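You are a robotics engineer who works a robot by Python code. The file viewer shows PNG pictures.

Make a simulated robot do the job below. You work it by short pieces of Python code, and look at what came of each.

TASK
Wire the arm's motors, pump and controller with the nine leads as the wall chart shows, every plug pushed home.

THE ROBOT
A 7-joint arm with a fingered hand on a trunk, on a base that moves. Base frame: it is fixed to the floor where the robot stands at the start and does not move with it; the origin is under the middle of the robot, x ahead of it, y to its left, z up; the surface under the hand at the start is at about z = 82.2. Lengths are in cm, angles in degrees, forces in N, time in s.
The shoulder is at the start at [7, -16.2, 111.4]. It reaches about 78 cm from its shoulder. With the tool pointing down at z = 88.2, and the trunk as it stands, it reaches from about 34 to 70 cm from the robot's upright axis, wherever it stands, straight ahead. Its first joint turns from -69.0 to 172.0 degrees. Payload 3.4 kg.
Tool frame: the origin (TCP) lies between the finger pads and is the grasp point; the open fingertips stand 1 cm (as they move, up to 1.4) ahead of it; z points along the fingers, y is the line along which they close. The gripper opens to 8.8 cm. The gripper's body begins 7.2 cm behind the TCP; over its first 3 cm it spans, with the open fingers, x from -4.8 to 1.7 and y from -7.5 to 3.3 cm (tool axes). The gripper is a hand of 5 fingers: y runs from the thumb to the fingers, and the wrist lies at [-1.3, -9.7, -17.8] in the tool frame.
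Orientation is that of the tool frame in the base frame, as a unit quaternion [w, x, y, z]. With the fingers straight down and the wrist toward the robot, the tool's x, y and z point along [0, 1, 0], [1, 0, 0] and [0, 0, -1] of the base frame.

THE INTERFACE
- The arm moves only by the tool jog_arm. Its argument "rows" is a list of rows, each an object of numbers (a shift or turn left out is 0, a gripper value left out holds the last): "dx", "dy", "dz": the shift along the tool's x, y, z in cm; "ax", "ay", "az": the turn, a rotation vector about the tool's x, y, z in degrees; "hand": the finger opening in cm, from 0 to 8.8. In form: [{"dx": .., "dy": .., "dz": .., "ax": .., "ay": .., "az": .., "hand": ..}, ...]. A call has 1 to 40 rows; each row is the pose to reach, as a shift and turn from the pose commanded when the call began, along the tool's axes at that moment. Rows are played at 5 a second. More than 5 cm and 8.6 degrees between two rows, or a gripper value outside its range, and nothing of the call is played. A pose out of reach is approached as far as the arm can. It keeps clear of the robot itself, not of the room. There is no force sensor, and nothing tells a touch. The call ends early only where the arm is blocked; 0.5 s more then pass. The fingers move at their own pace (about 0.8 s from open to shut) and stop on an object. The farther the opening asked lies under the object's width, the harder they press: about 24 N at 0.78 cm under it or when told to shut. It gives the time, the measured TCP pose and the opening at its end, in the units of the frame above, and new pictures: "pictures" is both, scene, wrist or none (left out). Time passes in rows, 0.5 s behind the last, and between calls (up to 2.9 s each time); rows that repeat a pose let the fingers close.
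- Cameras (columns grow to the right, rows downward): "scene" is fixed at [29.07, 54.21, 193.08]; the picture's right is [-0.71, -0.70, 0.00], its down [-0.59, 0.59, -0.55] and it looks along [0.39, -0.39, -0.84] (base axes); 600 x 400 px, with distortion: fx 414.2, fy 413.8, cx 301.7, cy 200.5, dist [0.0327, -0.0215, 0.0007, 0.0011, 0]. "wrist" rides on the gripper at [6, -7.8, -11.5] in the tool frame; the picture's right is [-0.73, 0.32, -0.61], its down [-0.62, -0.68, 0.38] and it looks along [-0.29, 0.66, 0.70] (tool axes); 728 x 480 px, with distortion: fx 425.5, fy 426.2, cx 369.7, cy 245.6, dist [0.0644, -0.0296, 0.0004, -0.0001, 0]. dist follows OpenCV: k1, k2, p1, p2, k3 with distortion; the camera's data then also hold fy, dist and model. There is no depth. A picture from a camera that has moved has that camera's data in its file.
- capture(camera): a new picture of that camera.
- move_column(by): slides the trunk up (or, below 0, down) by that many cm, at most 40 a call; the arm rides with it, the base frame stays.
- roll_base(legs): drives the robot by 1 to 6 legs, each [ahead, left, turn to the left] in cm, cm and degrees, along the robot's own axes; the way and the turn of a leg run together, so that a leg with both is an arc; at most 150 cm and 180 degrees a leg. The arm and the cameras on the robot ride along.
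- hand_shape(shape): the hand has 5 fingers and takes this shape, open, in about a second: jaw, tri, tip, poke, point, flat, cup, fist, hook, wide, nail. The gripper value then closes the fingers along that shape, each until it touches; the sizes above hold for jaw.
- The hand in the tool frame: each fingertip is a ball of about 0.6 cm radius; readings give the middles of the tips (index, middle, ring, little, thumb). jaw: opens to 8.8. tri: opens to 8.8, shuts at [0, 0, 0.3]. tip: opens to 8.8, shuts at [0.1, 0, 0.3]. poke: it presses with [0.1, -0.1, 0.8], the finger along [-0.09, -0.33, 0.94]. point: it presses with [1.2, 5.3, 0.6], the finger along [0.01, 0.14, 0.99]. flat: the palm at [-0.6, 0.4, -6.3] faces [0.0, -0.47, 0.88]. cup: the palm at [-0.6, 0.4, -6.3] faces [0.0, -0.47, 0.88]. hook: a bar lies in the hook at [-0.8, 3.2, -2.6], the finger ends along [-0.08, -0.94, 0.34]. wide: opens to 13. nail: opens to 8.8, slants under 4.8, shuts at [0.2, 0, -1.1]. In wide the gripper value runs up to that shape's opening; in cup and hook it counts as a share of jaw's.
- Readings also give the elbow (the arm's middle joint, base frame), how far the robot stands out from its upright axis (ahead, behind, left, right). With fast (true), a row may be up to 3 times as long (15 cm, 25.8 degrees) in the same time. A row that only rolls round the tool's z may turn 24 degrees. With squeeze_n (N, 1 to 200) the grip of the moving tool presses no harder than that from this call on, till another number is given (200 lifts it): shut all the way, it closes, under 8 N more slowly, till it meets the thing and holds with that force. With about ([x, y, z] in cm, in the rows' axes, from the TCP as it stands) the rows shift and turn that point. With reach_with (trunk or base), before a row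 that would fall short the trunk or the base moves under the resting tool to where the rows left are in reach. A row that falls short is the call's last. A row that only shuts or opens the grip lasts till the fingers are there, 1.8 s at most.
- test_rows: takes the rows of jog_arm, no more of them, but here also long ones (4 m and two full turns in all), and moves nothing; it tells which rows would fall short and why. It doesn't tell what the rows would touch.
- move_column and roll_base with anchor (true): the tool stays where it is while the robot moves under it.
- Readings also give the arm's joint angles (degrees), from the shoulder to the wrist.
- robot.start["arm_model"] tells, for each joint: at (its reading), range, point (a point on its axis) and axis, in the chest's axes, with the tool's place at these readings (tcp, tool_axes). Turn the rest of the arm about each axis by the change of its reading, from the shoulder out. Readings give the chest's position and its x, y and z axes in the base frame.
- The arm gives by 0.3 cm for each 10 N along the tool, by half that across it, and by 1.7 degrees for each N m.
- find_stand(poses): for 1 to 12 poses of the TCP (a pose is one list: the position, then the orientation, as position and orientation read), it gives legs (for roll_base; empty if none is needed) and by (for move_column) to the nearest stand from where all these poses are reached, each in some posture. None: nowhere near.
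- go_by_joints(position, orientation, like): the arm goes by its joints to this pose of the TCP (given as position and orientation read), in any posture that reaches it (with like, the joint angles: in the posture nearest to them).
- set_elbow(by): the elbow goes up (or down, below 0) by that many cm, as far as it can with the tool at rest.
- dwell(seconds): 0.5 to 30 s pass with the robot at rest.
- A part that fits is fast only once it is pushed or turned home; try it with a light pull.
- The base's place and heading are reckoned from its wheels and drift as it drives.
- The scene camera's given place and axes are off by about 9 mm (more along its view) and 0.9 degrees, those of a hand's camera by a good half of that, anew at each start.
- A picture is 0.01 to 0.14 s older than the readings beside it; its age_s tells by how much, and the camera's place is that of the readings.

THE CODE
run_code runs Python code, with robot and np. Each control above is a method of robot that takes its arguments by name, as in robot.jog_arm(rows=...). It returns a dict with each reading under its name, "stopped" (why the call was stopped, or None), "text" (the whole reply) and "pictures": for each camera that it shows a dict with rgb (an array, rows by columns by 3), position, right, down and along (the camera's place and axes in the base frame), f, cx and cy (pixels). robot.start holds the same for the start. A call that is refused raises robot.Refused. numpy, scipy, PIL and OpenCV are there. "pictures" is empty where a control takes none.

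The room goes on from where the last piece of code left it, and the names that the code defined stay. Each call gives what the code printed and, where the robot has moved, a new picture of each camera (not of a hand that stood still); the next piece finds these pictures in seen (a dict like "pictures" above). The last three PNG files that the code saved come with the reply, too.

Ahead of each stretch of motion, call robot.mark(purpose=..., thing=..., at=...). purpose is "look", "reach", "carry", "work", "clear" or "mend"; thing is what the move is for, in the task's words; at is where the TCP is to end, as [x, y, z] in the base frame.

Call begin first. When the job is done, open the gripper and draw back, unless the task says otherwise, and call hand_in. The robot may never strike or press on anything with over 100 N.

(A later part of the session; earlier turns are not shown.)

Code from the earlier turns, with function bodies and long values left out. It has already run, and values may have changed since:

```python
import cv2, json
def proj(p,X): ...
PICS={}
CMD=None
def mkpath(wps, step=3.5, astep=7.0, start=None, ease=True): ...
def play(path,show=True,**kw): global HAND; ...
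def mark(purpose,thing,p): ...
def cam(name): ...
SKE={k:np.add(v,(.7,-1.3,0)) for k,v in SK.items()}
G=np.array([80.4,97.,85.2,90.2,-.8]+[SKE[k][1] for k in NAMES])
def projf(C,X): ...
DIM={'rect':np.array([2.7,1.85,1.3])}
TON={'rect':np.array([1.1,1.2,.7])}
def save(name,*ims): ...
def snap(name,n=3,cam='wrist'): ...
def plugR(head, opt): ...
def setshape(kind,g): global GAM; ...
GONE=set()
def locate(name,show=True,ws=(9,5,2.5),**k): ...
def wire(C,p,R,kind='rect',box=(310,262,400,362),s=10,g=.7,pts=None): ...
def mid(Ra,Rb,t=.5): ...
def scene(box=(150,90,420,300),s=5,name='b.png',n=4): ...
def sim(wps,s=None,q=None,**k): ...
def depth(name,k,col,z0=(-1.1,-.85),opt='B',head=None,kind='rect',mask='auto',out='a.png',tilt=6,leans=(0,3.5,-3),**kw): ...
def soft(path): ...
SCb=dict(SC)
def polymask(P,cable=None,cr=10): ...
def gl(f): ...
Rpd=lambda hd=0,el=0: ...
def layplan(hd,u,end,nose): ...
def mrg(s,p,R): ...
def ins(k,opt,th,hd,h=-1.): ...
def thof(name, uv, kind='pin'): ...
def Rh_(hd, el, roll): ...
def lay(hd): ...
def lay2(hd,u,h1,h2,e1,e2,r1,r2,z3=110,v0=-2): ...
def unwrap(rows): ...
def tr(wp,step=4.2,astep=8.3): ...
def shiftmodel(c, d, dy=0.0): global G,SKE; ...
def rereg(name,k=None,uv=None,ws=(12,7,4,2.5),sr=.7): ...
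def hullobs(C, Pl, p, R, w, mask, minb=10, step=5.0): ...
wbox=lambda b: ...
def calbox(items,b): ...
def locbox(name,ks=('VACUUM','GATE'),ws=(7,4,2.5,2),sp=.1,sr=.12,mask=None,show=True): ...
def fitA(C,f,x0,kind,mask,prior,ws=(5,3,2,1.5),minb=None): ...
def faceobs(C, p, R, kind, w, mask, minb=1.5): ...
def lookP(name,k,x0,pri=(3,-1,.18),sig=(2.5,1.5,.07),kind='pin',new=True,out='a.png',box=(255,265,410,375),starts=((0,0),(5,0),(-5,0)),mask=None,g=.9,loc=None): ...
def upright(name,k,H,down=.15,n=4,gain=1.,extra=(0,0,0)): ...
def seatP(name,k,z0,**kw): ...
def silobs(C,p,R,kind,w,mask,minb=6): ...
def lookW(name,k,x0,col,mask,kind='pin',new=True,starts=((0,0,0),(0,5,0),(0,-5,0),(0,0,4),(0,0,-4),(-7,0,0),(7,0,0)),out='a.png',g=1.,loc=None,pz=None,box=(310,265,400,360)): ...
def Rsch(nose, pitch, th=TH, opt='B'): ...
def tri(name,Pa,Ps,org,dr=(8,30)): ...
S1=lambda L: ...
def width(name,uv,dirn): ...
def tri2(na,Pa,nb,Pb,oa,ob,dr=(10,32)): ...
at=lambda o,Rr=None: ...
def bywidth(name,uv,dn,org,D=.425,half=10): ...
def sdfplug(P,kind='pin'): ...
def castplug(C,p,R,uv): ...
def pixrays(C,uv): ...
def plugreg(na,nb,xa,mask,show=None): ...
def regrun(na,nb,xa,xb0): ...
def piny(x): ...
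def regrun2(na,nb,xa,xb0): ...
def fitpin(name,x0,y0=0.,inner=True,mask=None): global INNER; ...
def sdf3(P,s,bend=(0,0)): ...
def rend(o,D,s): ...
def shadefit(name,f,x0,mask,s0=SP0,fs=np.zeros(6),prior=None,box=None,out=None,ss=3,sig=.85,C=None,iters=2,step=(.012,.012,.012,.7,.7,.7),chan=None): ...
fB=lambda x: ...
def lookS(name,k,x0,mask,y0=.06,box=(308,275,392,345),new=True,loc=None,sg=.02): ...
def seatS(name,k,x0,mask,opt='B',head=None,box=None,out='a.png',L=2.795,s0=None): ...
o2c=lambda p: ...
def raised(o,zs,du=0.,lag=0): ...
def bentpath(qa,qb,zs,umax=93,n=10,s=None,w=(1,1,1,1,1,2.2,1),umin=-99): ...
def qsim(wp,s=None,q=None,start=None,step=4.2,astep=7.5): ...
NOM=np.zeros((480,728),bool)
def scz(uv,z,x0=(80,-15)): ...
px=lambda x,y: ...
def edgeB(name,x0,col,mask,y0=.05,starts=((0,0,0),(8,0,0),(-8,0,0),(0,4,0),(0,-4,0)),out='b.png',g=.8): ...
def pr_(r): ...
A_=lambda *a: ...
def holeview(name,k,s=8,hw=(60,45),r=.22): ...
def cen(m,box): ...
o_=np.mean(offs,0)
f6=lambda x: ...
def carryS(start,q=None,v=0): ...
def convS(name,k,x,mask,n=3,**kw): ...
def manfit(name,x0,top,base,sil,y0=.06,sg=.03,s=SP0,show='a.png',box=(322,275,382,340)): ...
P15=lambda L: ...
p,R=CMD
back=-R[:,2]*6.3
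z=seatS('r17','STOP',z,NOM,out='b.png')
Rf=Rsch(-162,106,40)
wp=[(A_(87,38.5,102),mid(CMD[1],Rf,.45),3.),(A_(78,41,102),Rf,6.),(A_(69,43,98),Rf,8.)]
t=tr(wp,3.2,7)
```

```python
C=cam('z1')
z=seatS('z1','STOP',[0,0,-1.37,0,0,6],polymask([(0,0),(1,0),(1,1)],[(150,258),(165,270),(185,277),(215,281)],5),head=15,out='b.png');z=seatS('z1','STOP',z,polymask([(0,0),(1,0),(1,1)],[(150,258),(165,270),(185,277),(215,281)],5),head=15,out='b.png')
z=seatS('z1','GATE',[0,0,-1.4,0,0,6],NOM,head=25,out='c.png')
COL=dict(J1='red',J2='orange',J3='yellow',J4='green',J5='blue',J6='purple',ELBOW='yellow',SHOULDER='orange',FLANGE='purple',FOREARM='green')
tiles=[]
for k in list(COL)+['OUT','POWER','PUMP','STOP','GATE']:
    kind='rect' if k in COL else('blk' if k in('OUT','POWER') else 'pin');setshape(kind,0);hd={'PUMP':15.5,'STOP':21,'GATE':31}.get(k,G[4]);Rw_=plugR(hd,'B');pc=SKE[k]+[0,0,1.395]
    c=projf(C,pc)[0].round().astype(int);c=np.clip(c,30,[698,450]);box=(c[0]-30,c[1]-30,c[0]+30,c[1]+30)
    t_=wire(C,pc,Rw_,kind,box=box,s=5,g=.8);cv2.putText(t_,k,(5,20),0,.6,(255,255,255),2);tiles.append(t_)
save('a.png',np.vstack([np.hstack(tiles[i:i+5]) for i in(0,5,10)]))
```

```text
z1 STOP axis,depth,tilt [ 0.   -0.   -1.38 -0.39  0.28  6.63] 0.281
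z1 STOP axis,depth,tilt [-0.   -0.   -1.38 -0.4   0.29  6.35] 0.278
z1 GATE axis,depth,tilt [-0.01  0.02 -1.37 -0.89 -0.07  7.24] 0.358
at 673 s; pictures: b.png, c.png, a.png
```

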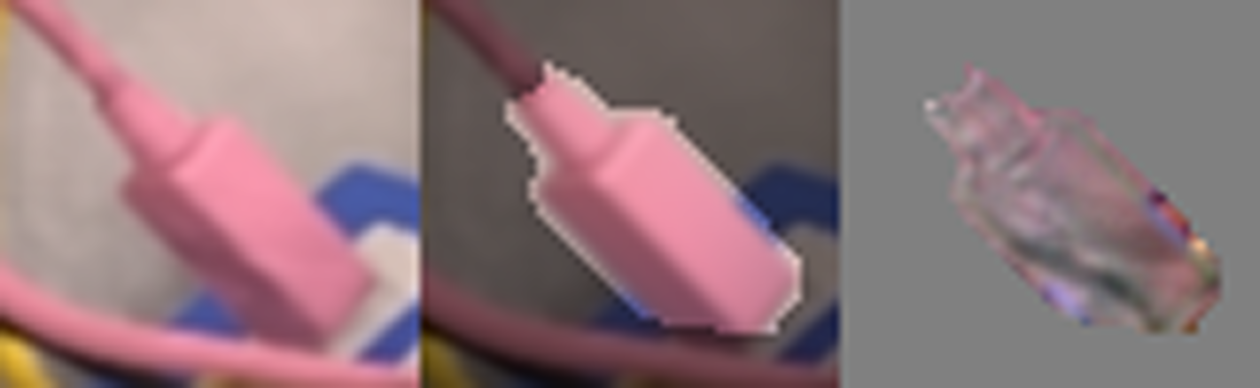

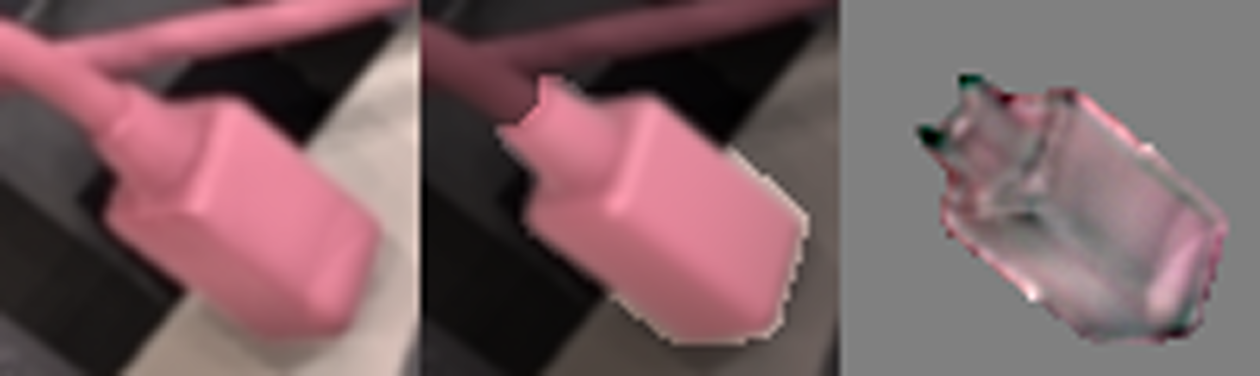

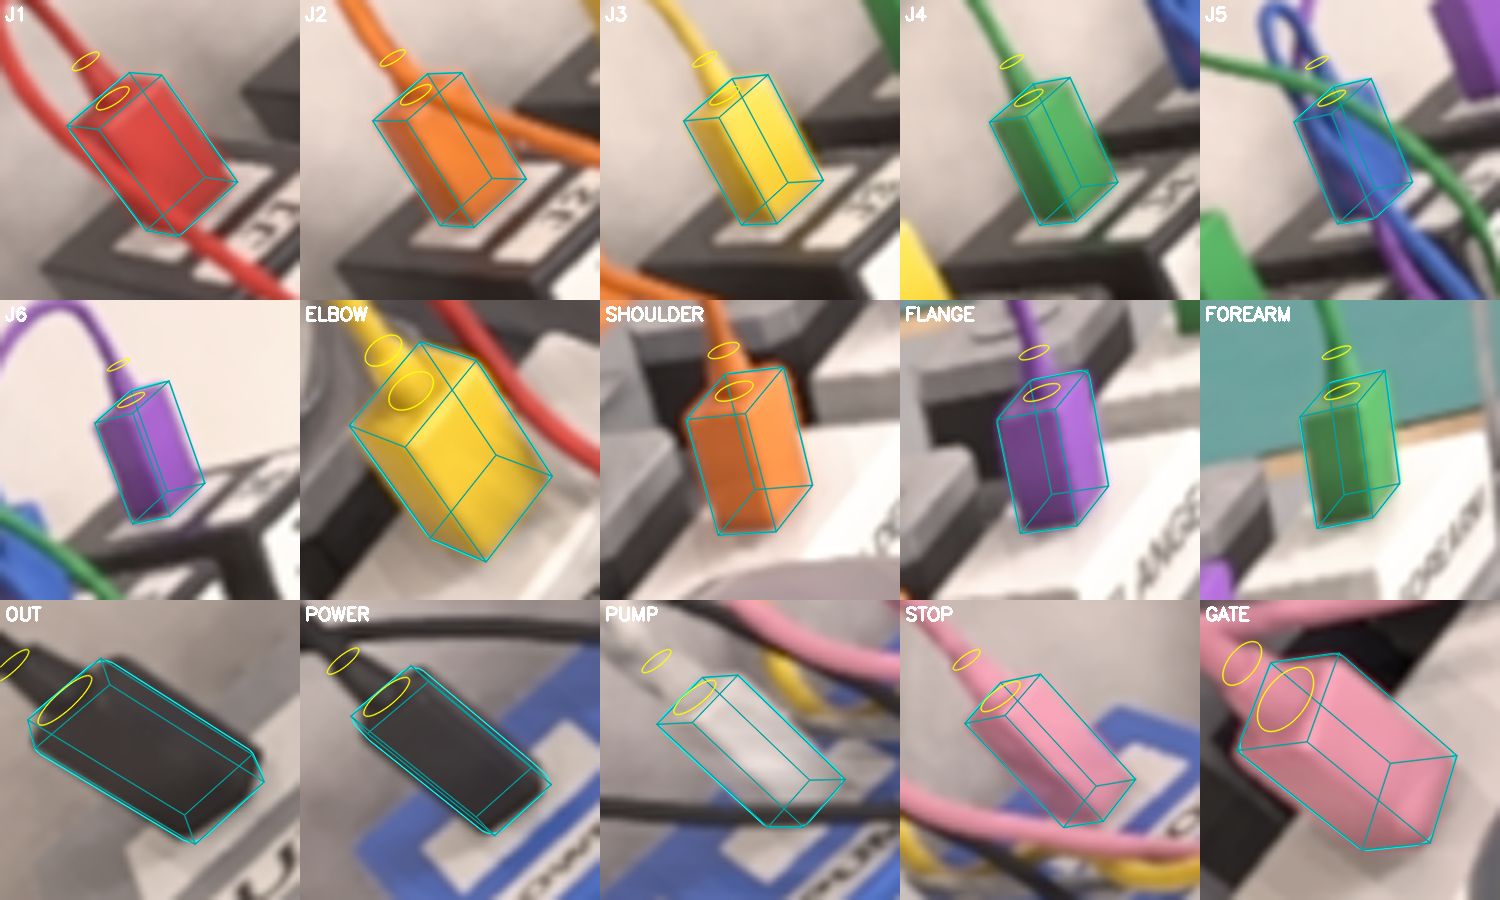

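```python
tiles=[]
for nm,k in(('q11','BASE'),('q15','WRIST'),('q6','WRIST')):
    C=cam(nm);setshape('rect',0);pc=SKE[k]+[0,0,1.395];c=np.clip(projf(C,pc)[0].round().astype(int),40,[688,440]);t_=wire(C,pc,plugR(G[4],'B'),'rect',box=(c[0]-40,c[1]-40,c[0]+40,c[1]+40),s=5,g=.8);cv2.putText(t_,k,(5,20),0,.6,(255,255,255),2);tiles.append(t_)
im=np.mean([robot.capture(camera='scene')['pictures']['scene']['rgb'] for i in range(10)],0).astype(np.uint8);t2=[]
for k in('BASE','WRIST','VACUUM'):
    c=(proj(SCb,(SKE[k]+[0,0,1.4])[None])[0]+o_).round().astype(int);t2.append(cv2.resize(im[c[1]-16:c[1]+16,c[0]-16:c[0]+16],(400,400),interpolation=cv2.INTER_CUBIC))
save('a.png',np.vstack([np.hstack(tiles),np.hstack(t2)]))
s0_=robot.start['pictures']['scene']['rgb'];save('b.png',cv2.resize(np.hstack([s0_[20:230,370:600],im[20:230,370:600]]),None,fx=3,fy=3,interpolation=cv2.INTER_CUBIC))
```

```text
at 673 s; pictures: a.png, b.png
```

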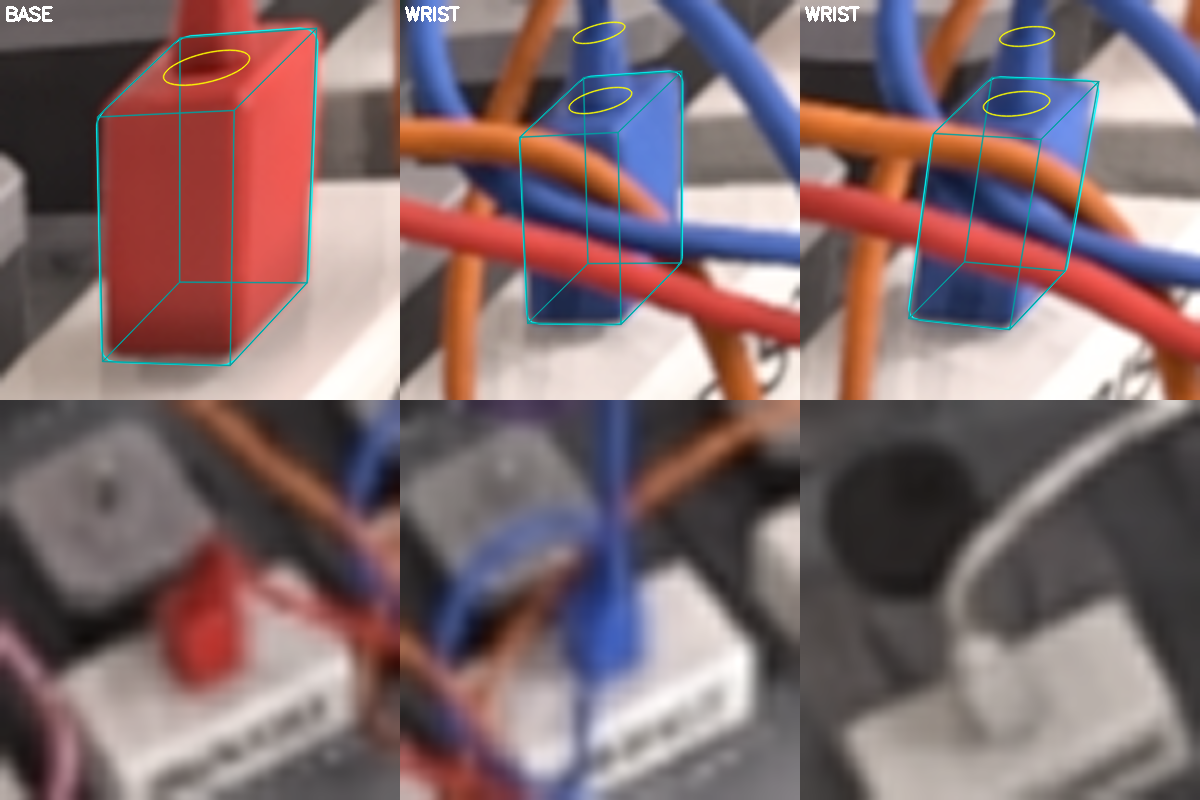

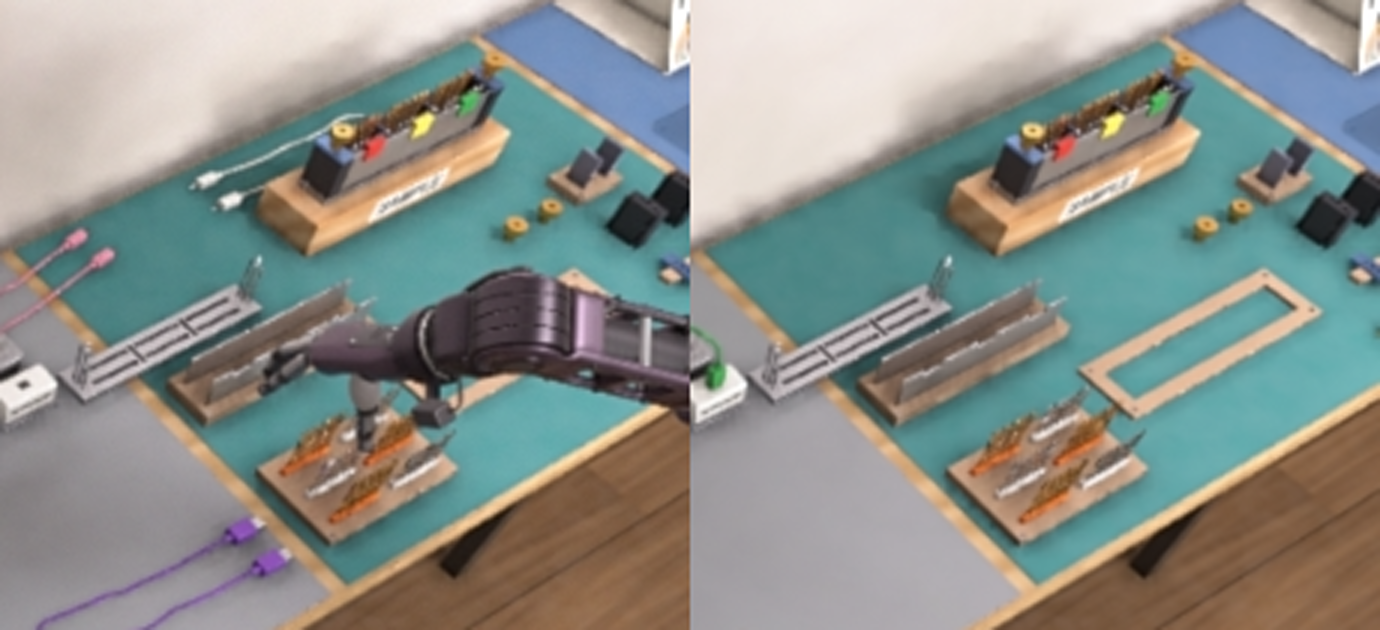

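```python
print(TON['rect'],DIM['rect'])
INNER=False
for nm in('q7','q8','q10','q11','q12','q13','q14'):
    try:
        C=cam(nm);c=projf(C,SKE['BASE']+[0,0,1.4])[0].round().astype(int);depth(nm,'BASE','red',z0=(-TON['rect'][0],),mask=NOM,leans=(0,),out='a.png' if nm=='q10' else None,box=(c[0]-45,max(0,c[1]-50),c[0]+45,c[1]+50),s=8)
    except Exception as e: print(nm,e)
for k in('J1','J3','J4','ELBOW','SHOULDER','FLANGE','FOREARM'): depth('z1',k,COL[k],z0=(-TON['rect'][0],),mask=NOM,leans=(0,),out=None)
```

```text
[1.1 1.2 0.8] [2.79 1.8  1.38]
q7 BASE seated [ 0.01  0.   -1.06  0.64 -0.47  0.27] (156, 0.251) [(-1.06, 156, 0.251)]
q8 BASE seated [ 0.01  0.   -1.06  0.5  -0.43  0.31] (156, 0.253) [(-1.06, 156, 0.253)]
q10 BASE seated [ 0.01  0.   -1.07  0.4  -0.39  0.23] (158, 0.263) [(-1.07, 158, 0.263)]
q11 BASE seated [ 0.01  0.   -1.05  0.76 -0.45  0.4 ] (156, 0.248) [(-1.05, 156, 0.248)]
q12 BASE seated [ 0.01  0.   -1.06  0.67 -0.22  0.31] (156, 0.21) [(-1.06, 156, 0.21)]
q13 BASE seated [ 0.01  0.01 -1.06  0.47 -0.38  0.39] (158, 0.289) [(-1.06, 158, 0.289)]
q14 BASE seated [ 0.01  0.   -1.05  0.74 -0.23  0.55] (156, 0.168) [(-1.05, 156, 0.168)]
z1 J1 seated [ 0.   -0.   -1.12 -1.17 -1.   -0.21] (150, 0.282) [(-1.12, 150, 0.282)]
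z1 J3 seated [ 0.    0.   -1.14 -1.18 -0.8  -0.01] (158, 0.148) [(-1.14, 158, 0.148)]
z1 J4 seated [-0.   -0.   -1.11 -0.86  0.13  0.04] (157, 0.142) [(-1.11, 157, 0.142)]
z1 ELBOW seated [ 0.01  0.01 -1.07 -0.9  -1.27 -0.07] (146, 0.256) [(-1.07, 146, 0.256)]
z1 SHOULDER seated [ 0.    0.   -1.09 -0.25  0.16 -0.47] (154, 0.217) [(-1.09, 154, 0.217)]
z1 FLANGE seated [-0.   -0.   -1.14 -0.26  0.36  0.42] (149, 0.259) [(-1.14, 149, 0.259)]
z1 FOREARM seated [ 0.    0.   -1.14 -0.33 -0.96  0.07] (145, 0.138) [(-1.14, 145, 0.138)]
at 673 s; pictures: a.png
```

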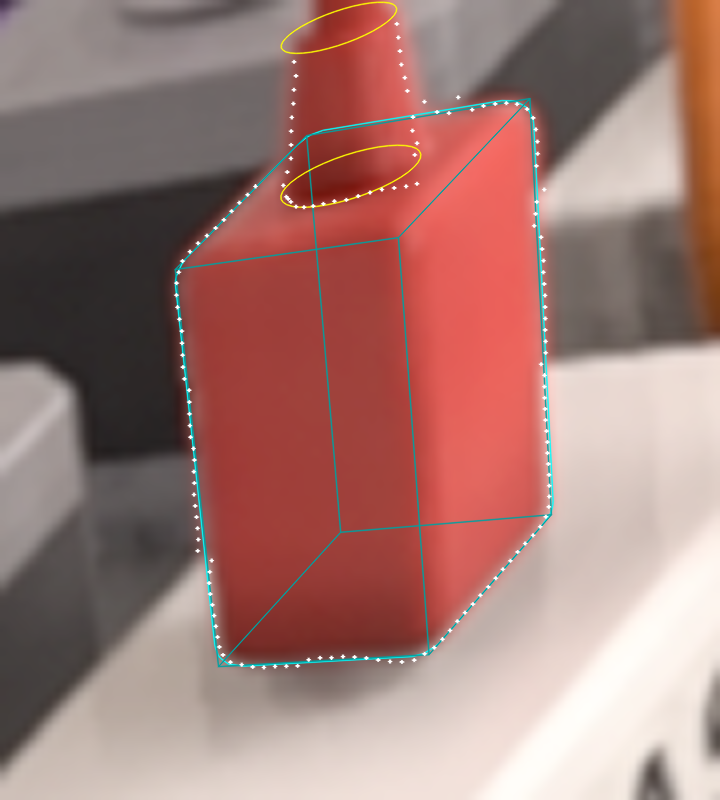

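Request:
hand_in()

```text
Handed in.
```

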